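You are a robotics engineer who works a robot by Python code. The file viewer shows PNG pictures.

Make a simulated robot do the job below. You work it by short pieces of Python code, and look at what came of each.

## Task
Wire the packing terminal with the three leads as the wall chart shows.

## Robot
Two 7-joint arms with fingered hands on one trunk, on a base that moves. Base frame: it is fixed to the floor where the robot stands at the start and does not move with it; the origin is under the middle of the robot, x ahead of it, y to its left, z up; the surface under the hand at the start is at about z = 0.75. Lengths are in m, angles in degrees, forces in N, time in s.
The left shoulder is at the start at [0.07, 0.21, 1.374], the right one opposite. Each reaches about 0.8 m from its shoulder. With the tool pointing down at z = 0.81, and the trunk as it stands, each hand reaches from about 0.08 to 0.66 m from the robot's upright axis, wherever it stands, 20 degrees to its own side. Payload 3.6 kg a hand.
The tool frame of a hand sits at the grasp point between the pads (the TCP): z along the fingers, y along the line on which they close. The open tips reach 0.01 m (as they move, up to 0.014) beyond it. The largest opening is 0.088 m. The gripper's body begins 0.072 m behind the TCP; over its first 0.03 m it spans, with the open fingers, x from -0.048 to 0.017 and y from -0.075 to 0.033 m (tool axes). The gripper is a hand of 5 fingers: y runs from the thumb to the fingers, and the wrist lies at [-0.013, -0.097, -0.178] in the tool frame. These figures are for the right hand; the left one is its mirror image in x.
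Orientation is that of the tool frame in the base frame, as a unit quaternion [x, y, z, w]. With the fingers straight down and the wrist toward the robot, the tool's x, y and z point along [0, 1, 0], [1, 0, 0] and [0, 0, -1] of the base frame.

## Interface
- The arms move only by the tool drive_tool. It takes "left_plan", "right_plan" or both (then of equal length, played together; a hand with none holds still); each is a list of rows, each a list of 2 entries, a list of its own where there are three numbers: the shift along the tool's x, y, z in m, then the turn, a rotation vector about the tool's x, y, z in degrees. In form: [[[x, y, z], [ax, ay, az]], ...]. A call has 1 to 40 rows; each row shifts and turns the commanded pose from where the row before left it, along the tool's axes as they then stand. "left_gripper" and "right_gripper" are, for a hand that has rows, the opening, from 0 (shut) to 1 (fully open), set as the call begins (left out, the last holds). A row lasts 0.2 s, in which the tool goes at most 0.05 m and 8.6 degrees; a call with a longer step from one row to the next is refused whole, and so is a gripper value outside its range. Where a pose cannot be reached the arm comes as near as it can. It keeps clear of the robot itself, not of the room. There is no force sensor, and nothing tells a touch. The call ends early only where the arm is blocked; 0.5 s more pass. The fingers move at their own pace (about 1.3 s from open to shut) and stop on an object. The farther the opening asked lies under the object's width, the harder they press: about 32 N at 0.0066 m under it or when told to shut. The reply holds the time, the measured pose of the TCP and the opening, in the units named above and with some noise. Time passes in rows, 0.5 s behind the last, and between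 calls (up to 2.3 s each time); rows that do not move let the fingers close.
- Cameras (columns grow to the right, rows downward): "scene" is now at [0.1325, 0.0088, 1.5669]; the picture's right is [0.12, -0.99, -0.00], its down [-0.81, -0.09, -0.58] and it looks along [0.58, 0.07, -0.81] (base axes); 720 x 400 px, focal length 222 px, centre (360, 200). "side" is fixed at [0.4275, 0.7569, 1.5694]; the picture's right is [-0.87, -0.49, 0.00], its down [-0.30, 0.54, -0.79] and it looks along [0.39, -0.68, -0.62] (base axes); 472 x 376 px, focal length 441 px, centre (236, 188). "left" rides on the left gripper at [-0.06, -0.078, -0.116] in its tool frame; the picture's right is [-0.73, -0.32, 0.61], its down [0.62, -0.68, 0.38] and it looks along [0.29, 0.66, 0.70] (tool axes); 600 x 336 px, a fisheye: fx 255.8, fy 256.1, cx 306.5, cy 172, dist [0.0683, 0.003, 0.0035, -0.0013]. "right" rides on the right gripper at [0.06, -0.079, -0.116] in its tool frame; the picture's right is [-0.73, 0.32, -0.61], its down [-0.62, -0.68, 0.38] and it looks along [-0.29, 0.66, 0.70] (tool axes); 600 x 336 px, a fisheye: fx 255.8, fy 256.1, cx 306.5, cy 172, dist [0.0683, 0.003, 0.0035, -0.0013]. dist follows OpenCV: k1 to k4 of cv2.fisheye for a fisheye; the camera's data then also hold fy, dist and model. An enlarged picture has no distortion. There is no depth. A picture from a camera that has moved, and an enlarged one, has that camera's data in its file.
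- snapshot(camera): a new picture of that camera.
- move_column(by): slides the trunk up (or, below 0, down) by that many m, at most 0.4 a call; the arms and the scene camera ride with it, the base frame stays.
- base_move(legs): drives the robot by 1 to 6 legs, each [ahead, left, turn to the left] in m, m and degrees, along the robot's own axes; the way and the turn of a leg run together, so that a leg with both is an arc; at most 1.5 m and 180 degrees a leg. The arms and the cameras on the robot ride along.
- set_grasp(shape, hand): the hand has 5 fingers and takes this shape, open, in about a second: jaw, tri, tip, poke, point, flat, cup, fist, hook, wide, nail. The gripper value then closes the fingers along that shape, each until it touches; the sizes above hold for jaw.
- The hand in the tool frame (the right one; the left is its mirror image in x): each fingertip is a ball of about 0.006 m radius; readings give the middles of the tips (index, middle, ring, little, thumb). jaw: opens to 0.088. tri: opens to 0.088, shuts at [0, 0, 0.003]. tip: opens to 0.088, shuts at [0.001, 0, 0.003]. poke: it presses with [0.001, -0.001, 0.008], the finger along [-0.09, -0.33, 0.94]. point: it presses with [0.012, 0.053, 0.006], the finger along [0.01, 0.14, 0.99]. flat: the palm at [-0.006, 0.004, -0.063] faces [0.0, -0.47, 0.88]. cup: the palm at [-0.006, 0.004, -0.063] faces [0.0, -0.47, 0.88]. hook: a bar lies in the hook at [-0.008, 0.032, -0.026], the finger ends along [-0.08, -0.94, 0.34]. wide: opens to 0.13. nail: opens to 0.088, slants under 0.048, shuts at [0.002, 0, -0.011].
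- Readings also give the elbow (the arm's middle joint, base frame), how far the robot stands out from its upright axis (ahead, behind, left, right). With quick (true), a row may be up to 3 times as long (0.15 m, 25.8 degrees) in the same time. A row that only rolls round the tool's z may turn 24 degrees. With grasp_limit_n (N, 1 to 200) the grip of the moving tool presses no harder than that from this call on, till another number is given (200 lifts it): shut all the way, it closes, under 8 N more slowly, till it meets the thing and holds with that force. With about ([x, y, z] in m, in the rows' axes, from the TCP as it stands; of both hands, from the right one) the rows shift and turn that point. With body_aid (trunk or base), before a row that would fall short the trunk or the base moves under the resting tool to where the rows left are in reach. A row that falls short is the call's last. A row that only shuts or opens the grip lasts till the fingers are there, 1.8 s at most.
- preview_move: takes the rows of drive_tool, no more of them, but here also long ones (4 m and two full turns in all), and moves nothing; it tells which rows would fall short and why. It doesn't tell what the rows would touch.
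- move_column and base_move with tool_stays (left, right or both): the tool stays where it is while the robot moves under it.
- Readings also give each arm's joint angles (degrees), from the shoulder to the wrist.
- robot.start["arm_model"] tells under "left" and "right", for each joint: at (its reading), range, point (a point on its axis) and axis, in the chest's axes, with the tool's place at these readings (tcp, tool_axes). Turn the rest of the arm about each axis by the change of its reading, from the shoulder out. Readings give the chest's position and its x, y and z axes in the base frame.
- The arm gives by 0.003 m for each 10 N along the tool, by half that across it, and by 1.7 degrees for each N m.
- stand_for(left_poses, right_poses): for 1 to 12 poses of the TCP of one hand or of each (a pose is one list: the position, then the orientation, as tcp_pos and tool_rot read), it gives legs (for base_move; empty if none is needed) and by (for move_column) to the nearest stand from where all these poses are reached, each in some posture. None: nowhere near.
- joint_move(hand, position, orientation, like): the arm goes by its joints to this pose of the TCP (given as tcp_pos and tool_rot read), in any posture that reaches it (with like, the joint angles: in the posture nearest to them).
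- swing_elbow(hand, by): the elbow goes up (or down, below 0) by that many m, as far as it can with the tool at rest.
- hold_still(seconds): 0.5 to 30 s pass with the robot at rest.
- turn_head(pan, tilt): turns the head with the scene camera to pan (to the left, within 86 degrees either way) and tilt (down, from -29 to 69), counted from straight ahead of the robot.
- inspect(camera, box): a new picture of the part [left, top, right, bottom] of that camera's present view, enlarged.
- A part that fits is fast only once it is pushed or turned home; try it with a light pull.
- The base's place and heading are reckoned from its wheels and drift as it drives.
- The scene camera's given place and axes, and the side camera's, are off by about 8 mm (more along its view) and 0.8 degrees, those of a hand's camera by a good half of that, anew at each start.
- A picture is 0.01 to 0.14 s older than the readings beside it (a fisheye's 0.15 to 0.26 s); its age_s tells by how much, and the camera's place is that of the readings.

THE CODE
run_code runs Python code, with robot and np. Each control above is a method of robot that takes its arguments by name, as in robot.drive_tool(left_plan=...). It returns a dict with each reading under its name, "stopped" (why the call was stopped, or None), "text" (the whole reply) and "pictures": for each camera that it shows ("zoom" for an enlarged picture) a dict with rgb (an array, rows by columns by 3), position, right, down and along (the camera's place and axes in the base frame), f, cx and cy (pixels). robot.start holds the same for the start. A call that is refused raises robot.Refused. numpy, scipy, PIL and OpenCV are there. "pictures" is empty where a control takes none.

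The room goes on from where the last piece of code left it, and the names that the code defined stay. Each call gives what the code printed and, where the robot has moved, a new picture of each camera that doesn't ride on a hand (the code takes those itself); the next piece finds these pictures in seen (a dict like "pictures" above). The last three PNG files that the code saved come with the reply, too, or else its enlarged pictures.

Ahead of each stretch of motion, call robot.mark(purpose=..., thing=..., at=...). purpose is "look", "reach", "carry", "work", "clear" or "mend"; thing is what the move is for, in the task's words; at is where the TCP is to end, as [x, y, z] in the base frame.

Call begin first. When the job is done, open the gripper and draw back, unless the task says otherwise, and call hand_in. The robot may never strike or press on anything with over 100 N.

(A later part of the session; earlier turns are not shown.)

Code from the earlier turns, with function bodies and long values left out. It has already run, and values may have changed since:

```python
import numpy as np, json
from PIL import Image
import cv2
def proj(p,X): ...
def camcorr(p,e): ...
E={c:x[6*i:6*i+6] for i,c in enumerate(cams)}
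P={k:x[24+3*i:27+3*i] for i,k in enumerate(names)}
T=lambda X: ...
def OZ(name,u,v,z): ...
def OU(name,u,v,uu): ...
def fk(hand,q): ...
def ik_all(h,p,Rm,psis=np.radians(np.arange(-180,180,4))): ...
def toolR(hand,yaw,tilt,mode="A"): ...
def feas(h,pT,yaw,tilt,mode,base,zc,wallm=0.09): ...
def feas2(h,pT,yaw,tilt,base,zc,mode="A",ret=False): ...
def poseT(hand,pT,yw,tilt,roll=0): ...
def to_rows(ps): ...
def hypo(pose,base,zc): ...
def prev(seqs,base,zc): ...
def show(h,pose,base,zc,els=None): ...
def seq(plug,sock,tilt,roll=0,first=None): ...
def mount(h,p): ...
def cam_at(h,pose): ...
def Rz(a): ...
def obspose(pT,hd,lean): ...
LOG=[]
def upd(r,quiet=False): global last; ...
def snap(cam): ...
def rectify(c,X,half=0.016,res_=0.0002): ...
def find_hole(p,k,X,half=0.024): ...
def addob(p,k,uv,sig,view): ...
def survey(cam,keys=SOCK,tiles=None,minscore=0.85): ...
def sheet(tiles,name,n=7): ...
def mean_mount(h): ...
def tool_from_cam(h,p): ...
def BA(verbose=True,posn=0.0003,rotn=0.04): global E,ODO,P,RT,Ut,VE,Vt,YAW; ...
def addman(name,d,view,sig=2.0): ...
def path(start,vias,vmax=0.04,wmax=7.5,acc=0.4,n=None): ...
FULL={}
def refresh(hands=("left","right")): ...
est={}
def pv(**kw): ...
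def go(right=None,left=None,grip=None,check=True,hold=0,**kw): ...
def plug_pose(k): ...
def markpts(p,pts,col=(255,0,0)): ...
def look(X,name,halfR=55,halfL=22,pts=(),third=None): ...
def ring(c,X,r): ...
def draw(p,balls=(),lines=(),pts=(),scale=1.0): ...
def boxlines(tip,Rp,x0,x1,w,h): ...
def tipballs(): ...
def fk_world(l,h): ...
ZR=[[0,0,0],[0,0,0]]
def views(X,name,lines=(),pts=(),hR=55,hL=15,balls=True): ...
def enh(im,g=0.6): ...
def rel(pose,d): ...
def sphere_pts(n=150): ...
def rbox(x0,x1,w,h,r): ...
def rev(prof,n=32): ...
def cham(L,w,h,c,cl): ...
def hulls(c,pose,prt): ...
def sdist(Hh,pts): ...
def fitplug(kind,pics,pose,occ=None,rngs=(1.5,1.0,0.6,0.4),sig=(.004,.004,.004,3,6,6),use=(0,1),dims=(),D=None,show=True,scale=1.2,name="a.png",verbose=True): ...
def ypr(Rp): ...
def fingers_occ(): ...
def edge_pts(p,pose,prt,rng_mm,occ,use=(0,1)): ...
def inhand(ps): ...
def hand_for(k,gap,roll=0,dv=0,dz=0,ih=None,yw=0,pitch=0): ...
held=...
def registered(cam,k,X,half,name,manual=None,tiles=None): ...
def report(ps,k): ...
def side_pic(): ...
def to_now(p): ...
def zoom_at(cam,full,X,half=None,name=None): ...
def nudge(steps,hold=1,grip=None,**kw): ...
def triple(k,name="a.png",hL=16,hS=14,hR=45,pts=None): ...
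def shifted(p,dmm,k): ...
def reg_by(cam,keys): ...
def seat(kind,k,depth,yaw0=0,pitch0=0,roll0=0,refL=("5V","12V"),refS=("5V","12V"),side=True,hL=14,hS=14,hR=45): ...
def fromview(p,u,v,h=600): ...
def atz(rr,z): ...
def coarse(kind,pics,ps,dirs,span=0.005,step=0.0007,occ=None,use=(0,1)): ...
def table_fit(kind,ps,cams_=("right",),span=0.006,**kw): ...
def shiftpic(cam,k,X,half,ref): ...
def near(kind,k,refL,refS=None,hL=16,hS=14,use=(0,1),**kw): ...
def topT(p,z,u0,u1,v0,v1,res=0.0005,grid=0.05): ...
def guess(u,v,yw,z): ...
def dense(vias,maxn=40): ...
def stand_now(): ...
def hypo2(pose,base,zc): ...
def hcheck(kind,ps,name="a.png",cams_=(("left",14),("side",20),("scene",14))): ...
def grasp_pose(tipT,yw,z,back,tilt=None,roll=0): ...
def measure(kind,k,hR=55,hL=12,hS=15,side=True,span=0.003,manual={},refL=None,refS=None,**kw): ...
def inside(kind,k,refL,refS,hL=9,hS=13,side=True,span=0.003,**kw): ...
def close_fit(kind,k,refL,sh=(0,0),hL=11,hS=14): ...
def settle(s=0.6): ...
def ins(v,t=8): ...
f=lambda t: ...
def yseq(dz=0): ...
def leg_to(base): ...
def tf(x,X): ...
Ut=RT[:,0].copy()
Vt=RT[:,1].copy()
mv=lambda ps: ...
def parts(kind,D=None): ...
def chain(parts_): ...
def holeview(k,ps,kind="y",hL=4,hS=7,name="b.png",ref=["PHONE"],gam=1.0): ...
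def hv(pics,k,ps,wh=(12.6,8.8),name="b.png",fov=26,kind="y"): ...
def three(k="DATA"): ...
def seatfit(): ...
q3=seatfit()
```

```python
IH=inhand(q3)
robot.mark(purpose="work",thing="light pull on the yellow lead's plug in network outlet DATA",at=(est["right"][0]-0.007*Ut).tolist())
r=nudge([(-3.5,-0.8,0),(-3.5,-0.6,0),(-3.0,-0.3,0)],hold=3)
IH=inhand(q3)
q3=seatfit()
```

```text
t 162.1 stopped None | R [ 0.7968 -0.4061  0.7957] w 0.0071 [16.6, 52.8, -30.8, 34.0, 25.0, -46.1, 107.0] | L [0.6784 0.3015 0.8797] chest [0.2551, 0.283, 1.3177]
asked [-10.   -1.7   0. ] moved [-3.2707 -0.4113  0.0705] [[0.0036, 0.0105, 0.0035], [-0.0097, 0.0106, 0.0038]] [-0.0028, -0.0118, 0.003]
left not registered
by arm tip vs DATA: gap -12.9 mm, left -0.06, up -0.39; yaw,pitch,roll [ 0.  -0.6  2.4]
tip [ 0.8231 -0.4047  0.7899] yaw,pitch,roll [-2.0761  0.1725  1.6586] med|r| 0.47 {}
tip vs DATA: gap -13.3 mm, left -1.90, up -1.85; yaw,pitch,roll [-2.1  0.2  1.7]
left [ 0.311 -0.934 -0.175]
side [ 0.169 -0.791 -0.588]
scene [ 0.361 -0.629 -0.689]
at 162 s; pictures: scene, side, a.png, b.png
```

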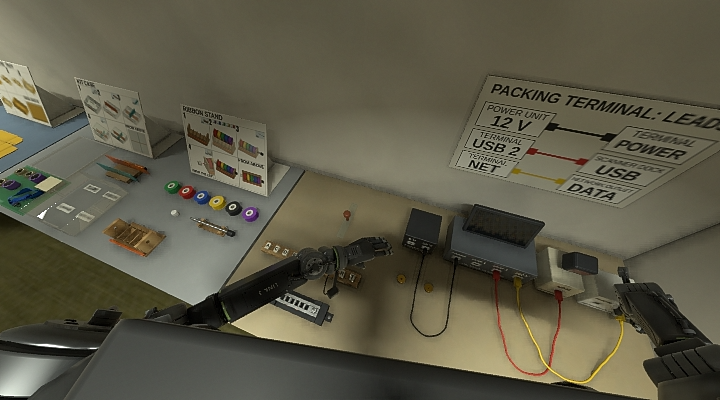

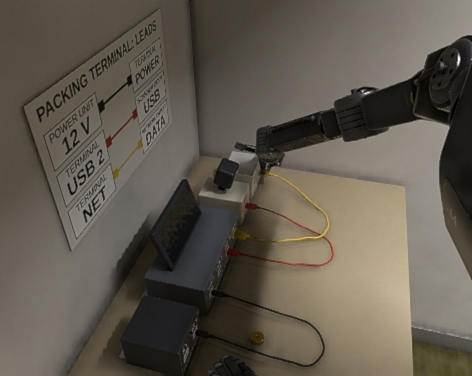

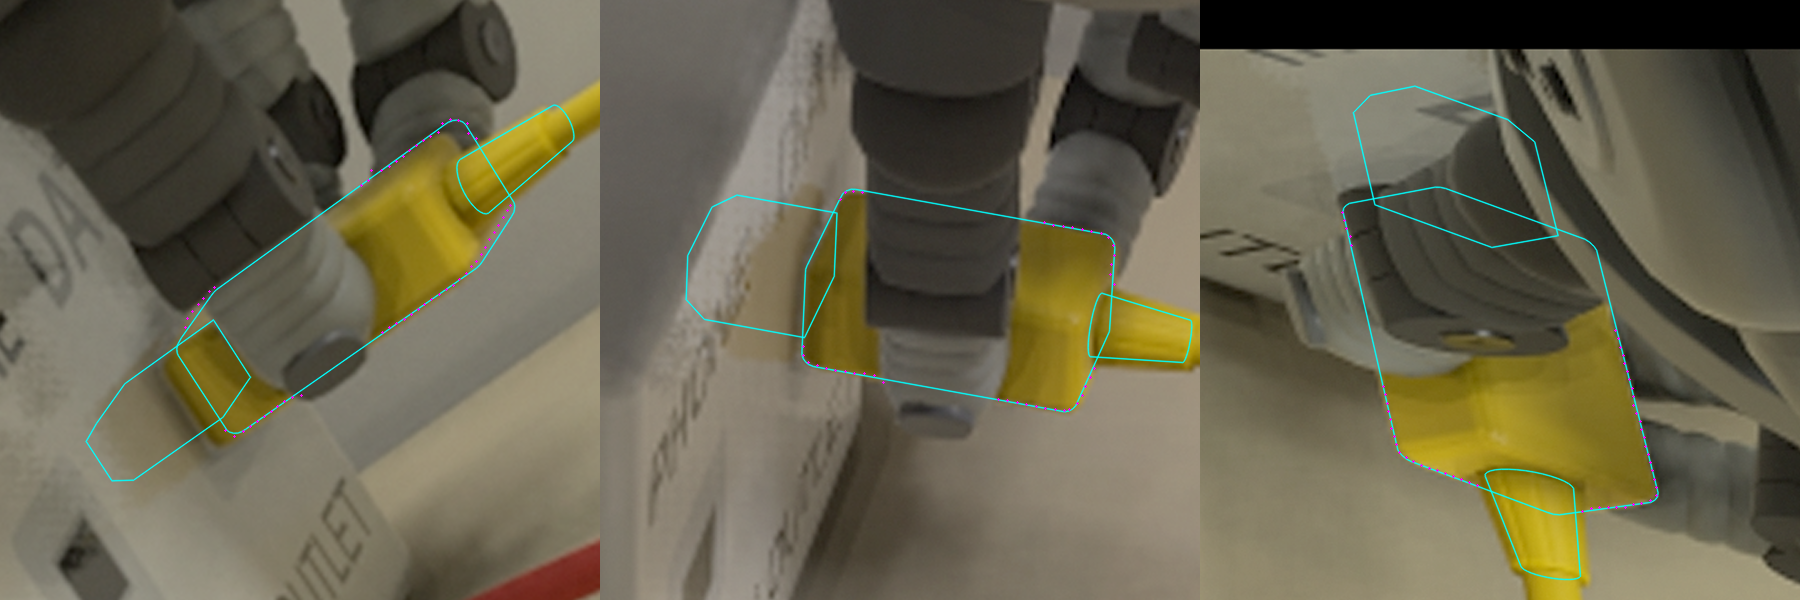

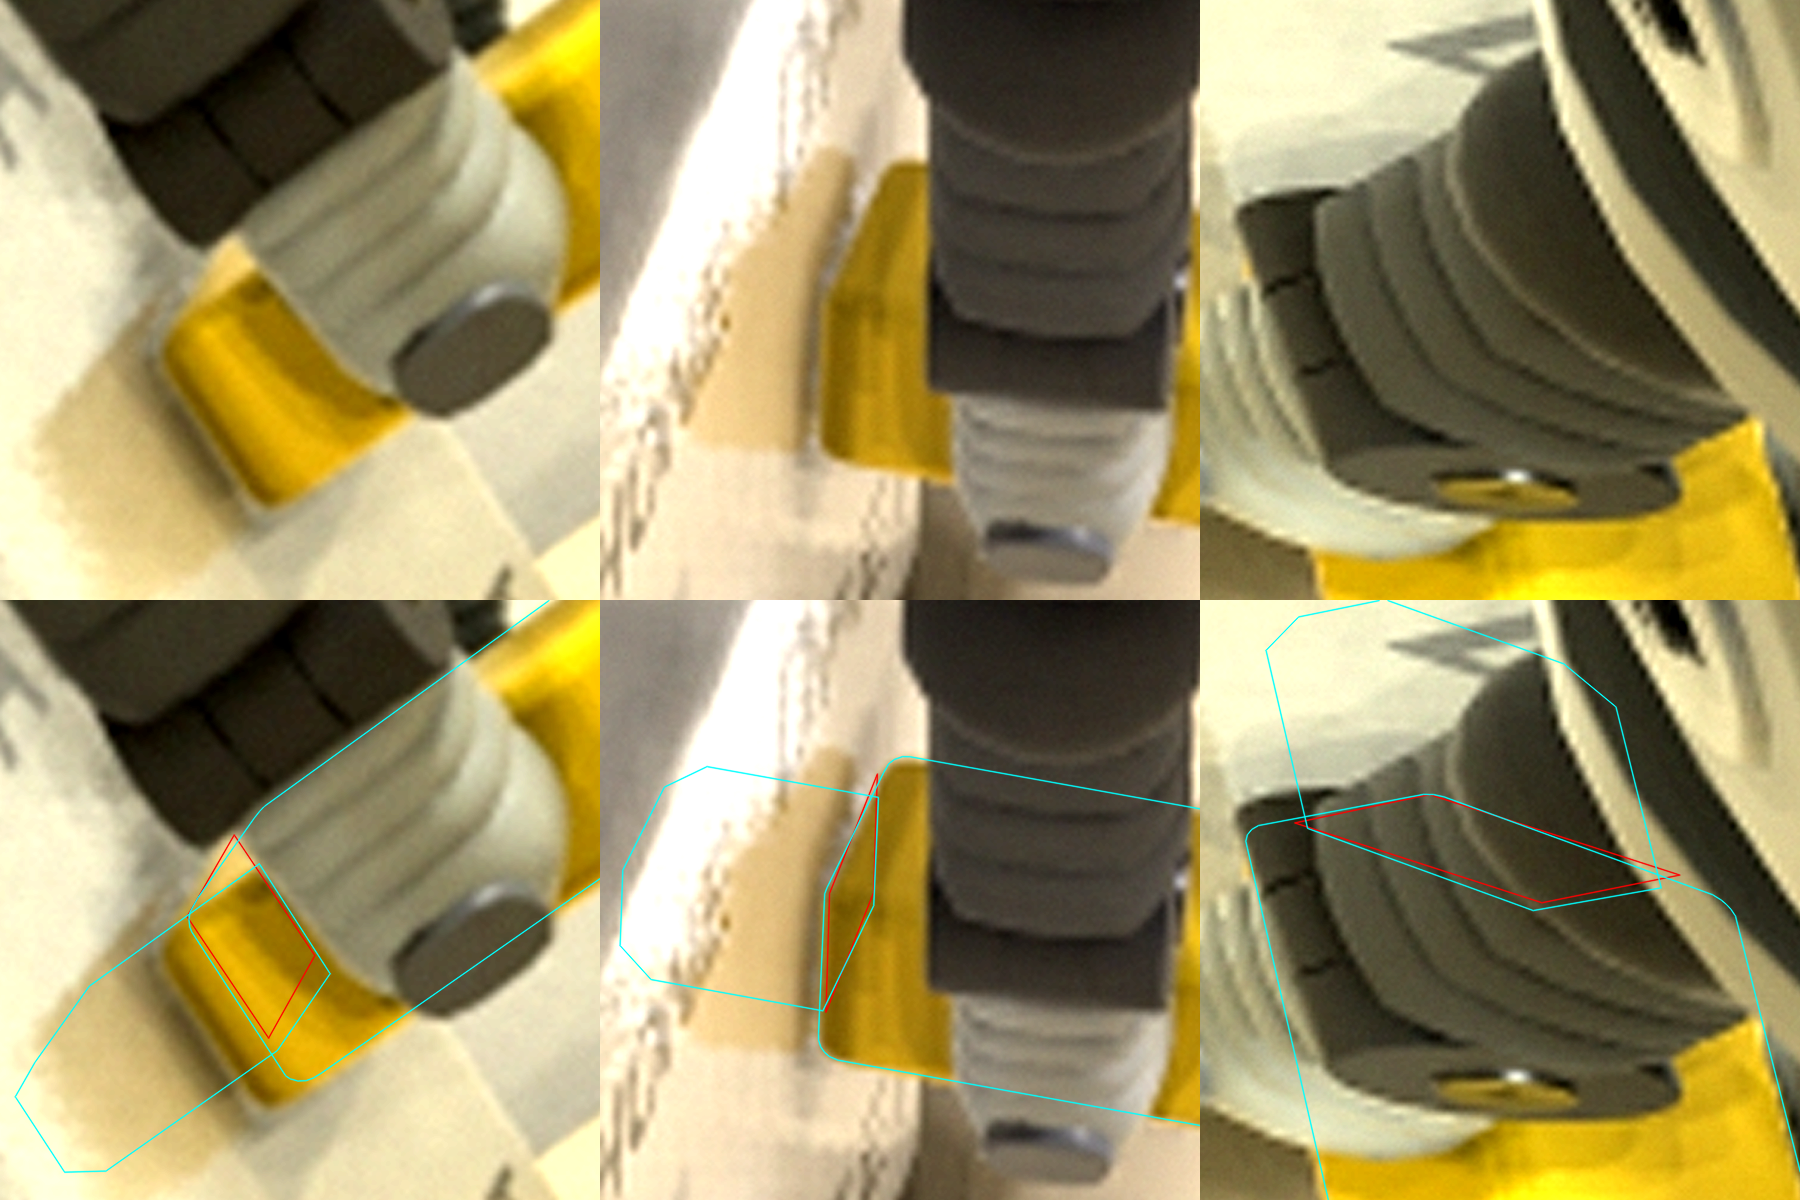

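```python
u0=T(est["right"][0])
endp=poseT("right",(0.64,-0.36,0.92),-3,8,-1)
up=rel(est["right"],(-0.014,0,0.035))
print(pv(right_plan=to_rows(path(est["right"],[up,endp]))))
robot.mark(purpose="clear",thing="yellow lead's plug in network outlet DATA",at=endp[0].tolist())
upd(robot.drive_tool(right_plan=[ZR],right_gripper=0.35)); refresh(); print("spring back",(T(est["right"][0])-u0)*1000)
up=rel(est["right"],(-0.014,0,0.035))
r=go(right=[up,endp],grip=1.0,hold=2)
FULL["side"]=to_now(snap("side")); FULL["scene"]=snap("scene"); refresh()
def tile(cam,k,hf,fov=70,n=300):
    p=zoom_at(cam,FULL[cam],P[k]-0.015*Ut,hf,cam+"_e")
    if p is None: return np.zeros((n,n,3),np.uint8)
    c=camcorr(p,E[cam]); ce=proj(c,P[k]-0.012*Ut)[0]; s=p["f"]/((P[k]-c["position"])@c["along"])/1000; kk=n/(fov*s)
    im=cv2.warpAffine(enh(p["rgb"],0.6),np.array([[kk,0,n/2-kk*ce[0]],[0,kk,n/2-kk*ce[1]]]),(n,n),flags=cv2.INTER_CUBIC).copy()
    cv2.putText(im,k,(5,20),0,0.7,(0,255,0),2); return im
ks=["12V","POWER","USB2","NET","USB","DATA"]
Image.fromarray(np.vstack([np.hstack([tile(c_,k,h_) for k in ks]) for c_,h_ in (("side",24),("scene",14),("left",22))])).save("b.png")
```

```text
every row is in reach
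t 163.9 stopped None | R [ 0.795  -0.4056  0.7947] w 0.0299 [16.6, 52.8, -30.8, 33.9, 25.1, -46.1, 107.0] | L [0.6781 0.3012 0.8798] chest [0.2547, 0.2829, 1.3177]
spring back [-0.8531 -1.0146 -1.5471]
t 166.0 stopped None | R [ 0.6385 -0.3581  0.9205] w 0.0854 [-15.8, 106.1, -58.3, 106.2, 28.9, -44.6, 173.2] | L [0.6783 0.3012 0.8798] chest [0.255, 0.2836, 1.3196]
right rows 8 err mm (table axes) [-3.0185  2.0211  0.7677] deg [-0.0261 -0.5571  0.2105]
at 166 s; pictures: scene, side, b.png
```

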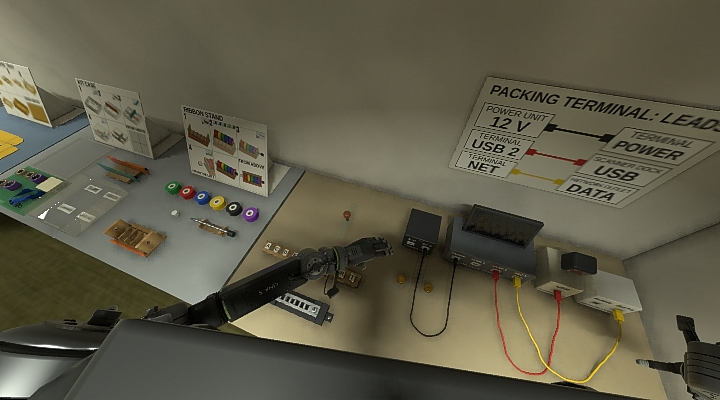

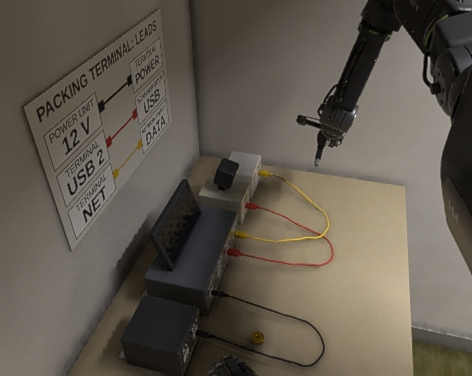

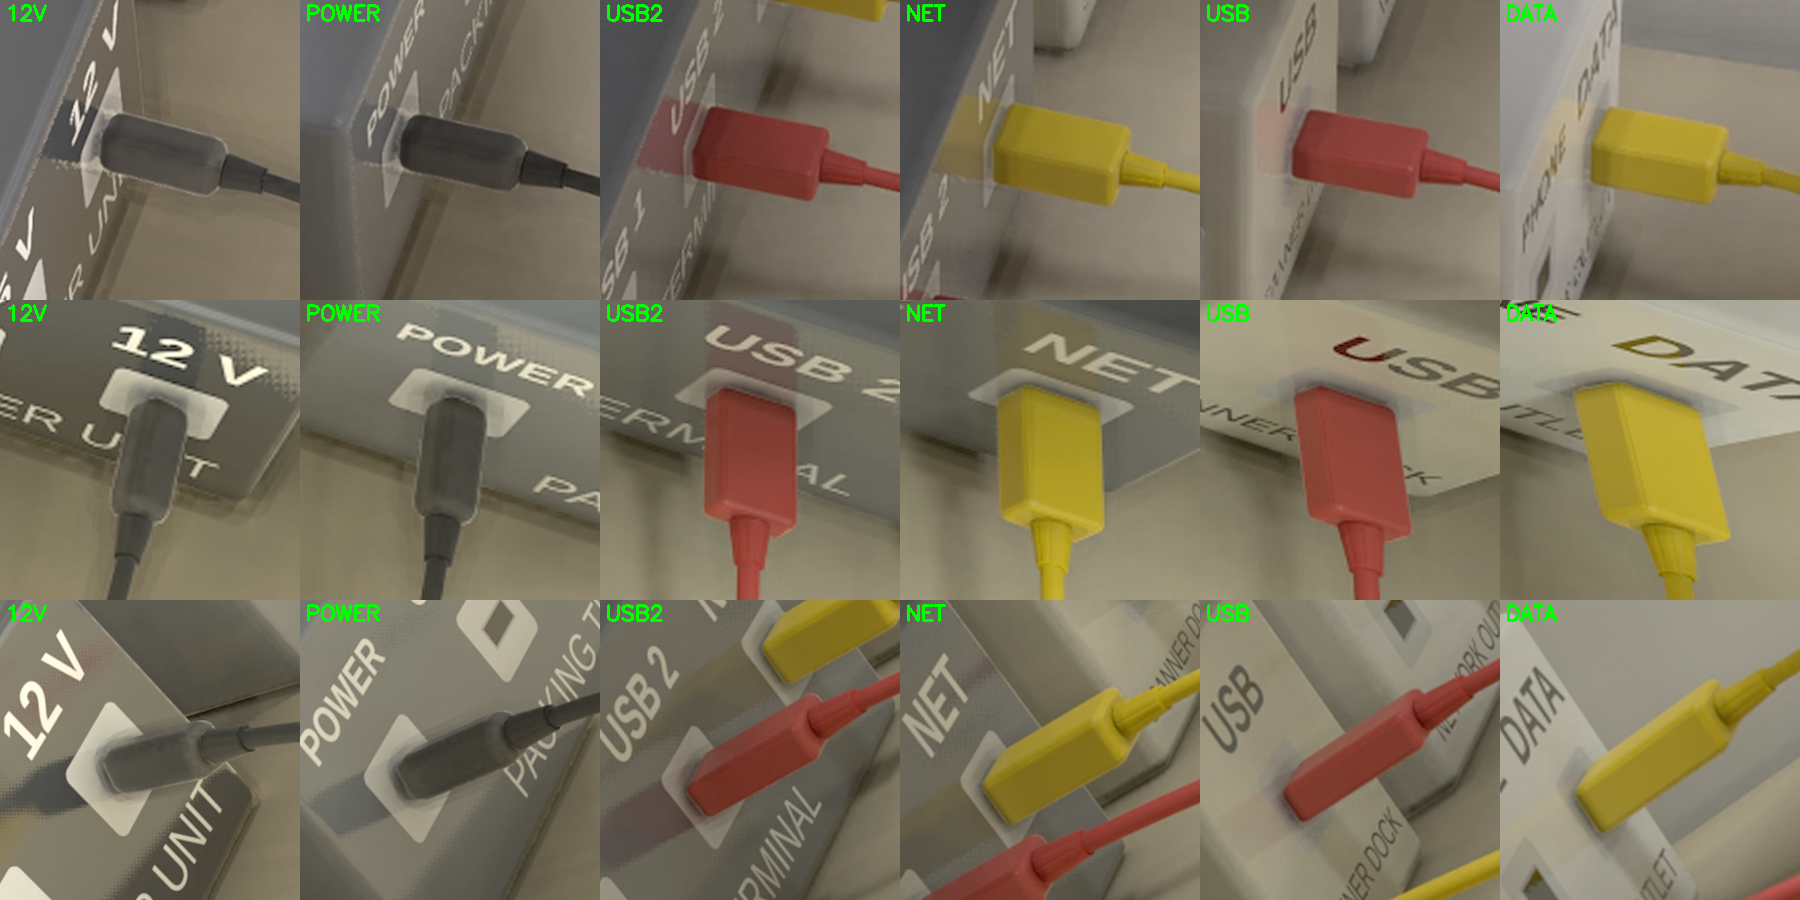

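```python
a=robot.start["pictures"]["side"]["rgb"]; b=snap("side")["rgb"]
Image.fromarray(np.hstack([enh(a,0.7),enh(b,0.7)])).resize((1888,752),Image.LANCZOS).save("a.png")
a=robot.start["pictures"]["scene"]["rgb"]; b=snap("scene")["rgb"]
Image.fromarray(np.vstack([enh(a,0.7),enh(b,0.7)])).resize((1260,1400),Image.LANCZOS).save("b.png")
print({k:(T(np.array(v)) if "elbow" in k else v) for k,v in last.items() if "elbow" in k or k=="stopped"})
print([ (l.get("t"),l["stopped"]) for l in LOG if l.get("stopped")])
```

```text
{'stopped': None, 'left_elbow': array([0.3377, 0.603 , 1.0591]), 'right_elbow': array([ 0.5216, -0.2562,  1.3764])}
[]
at 166 s; pictures: a.png, b.png
```

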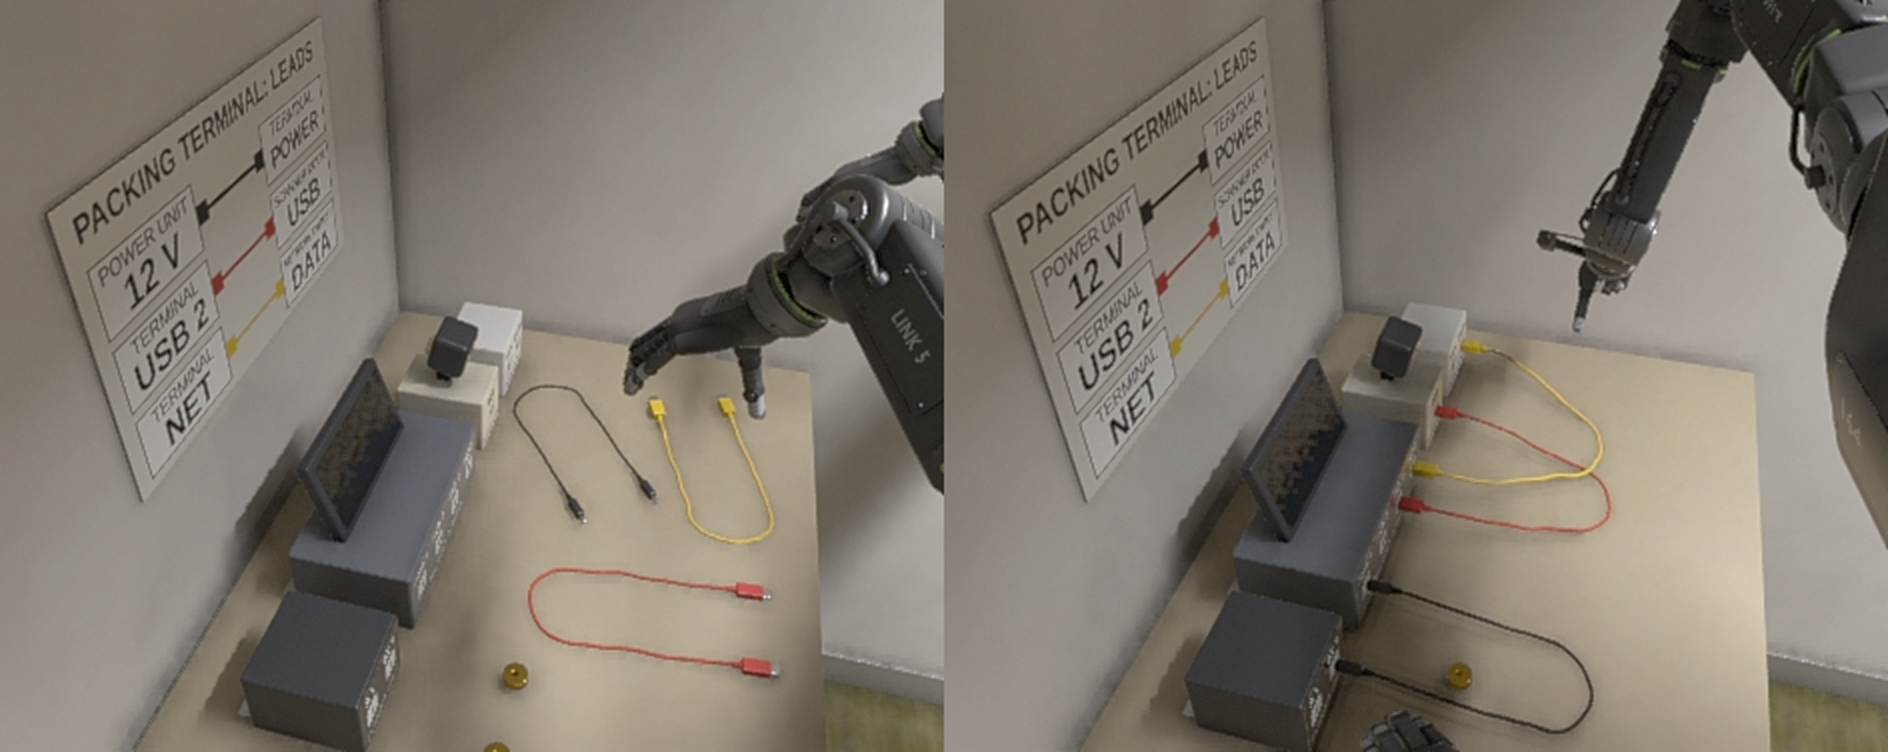

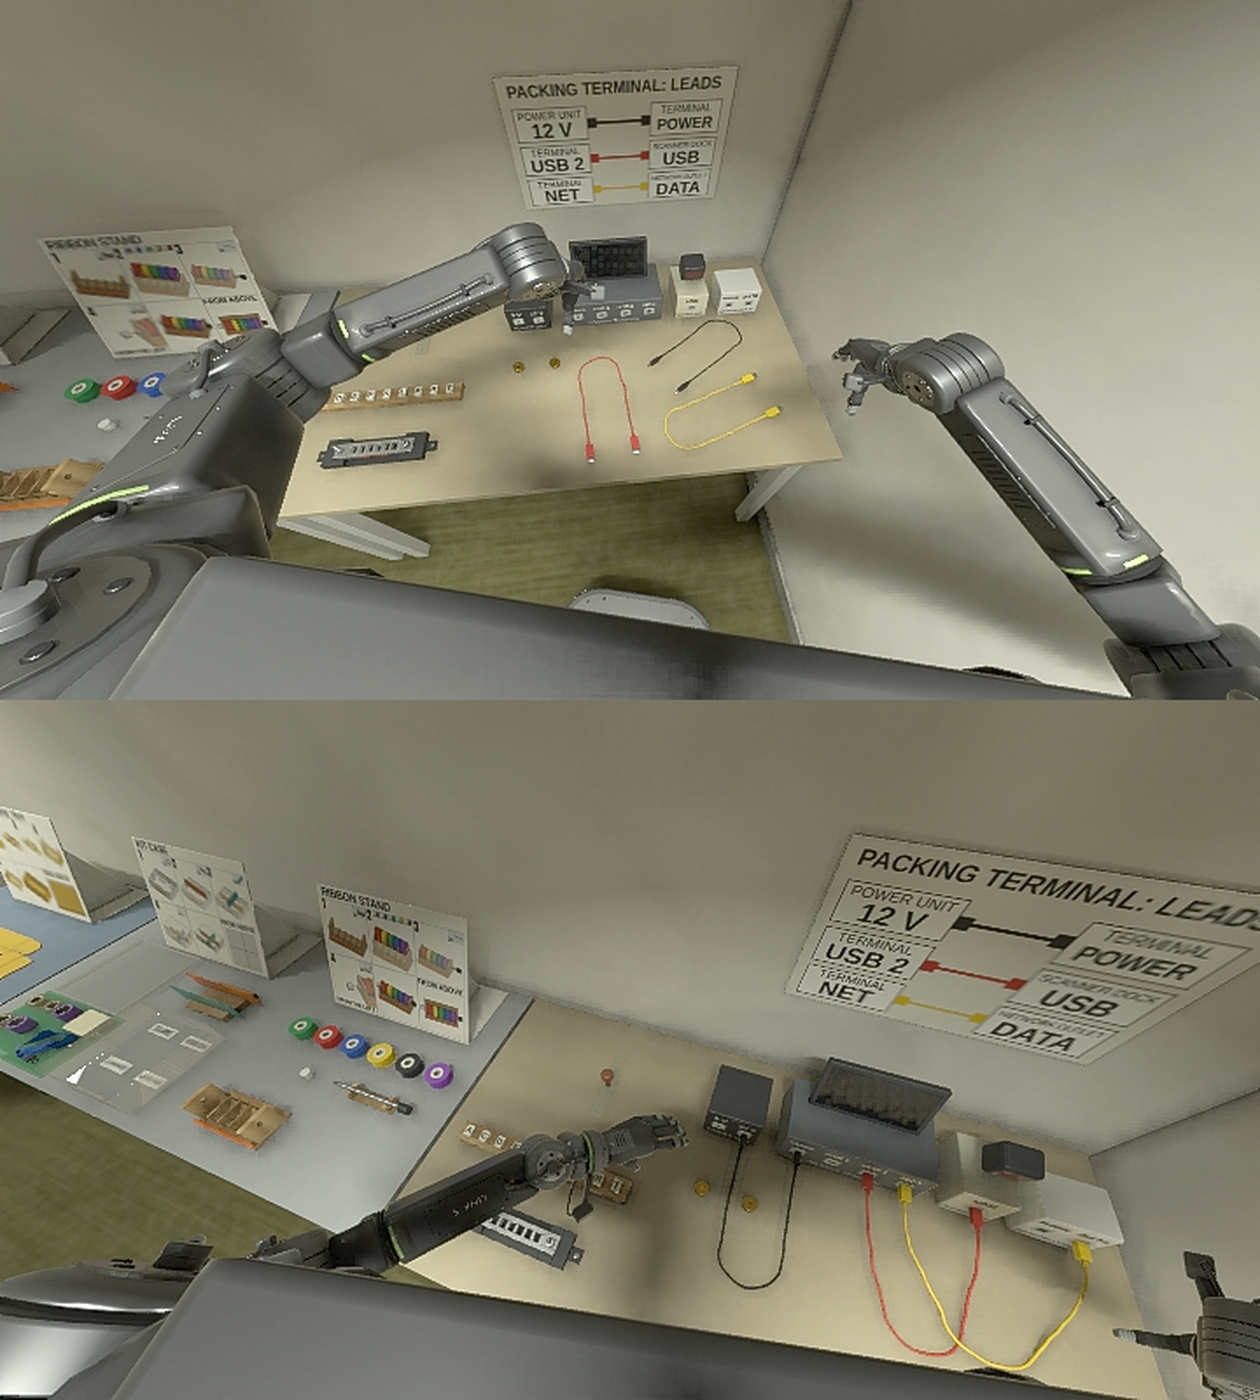

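Request:
hand_in()

```text
Handed in.
```

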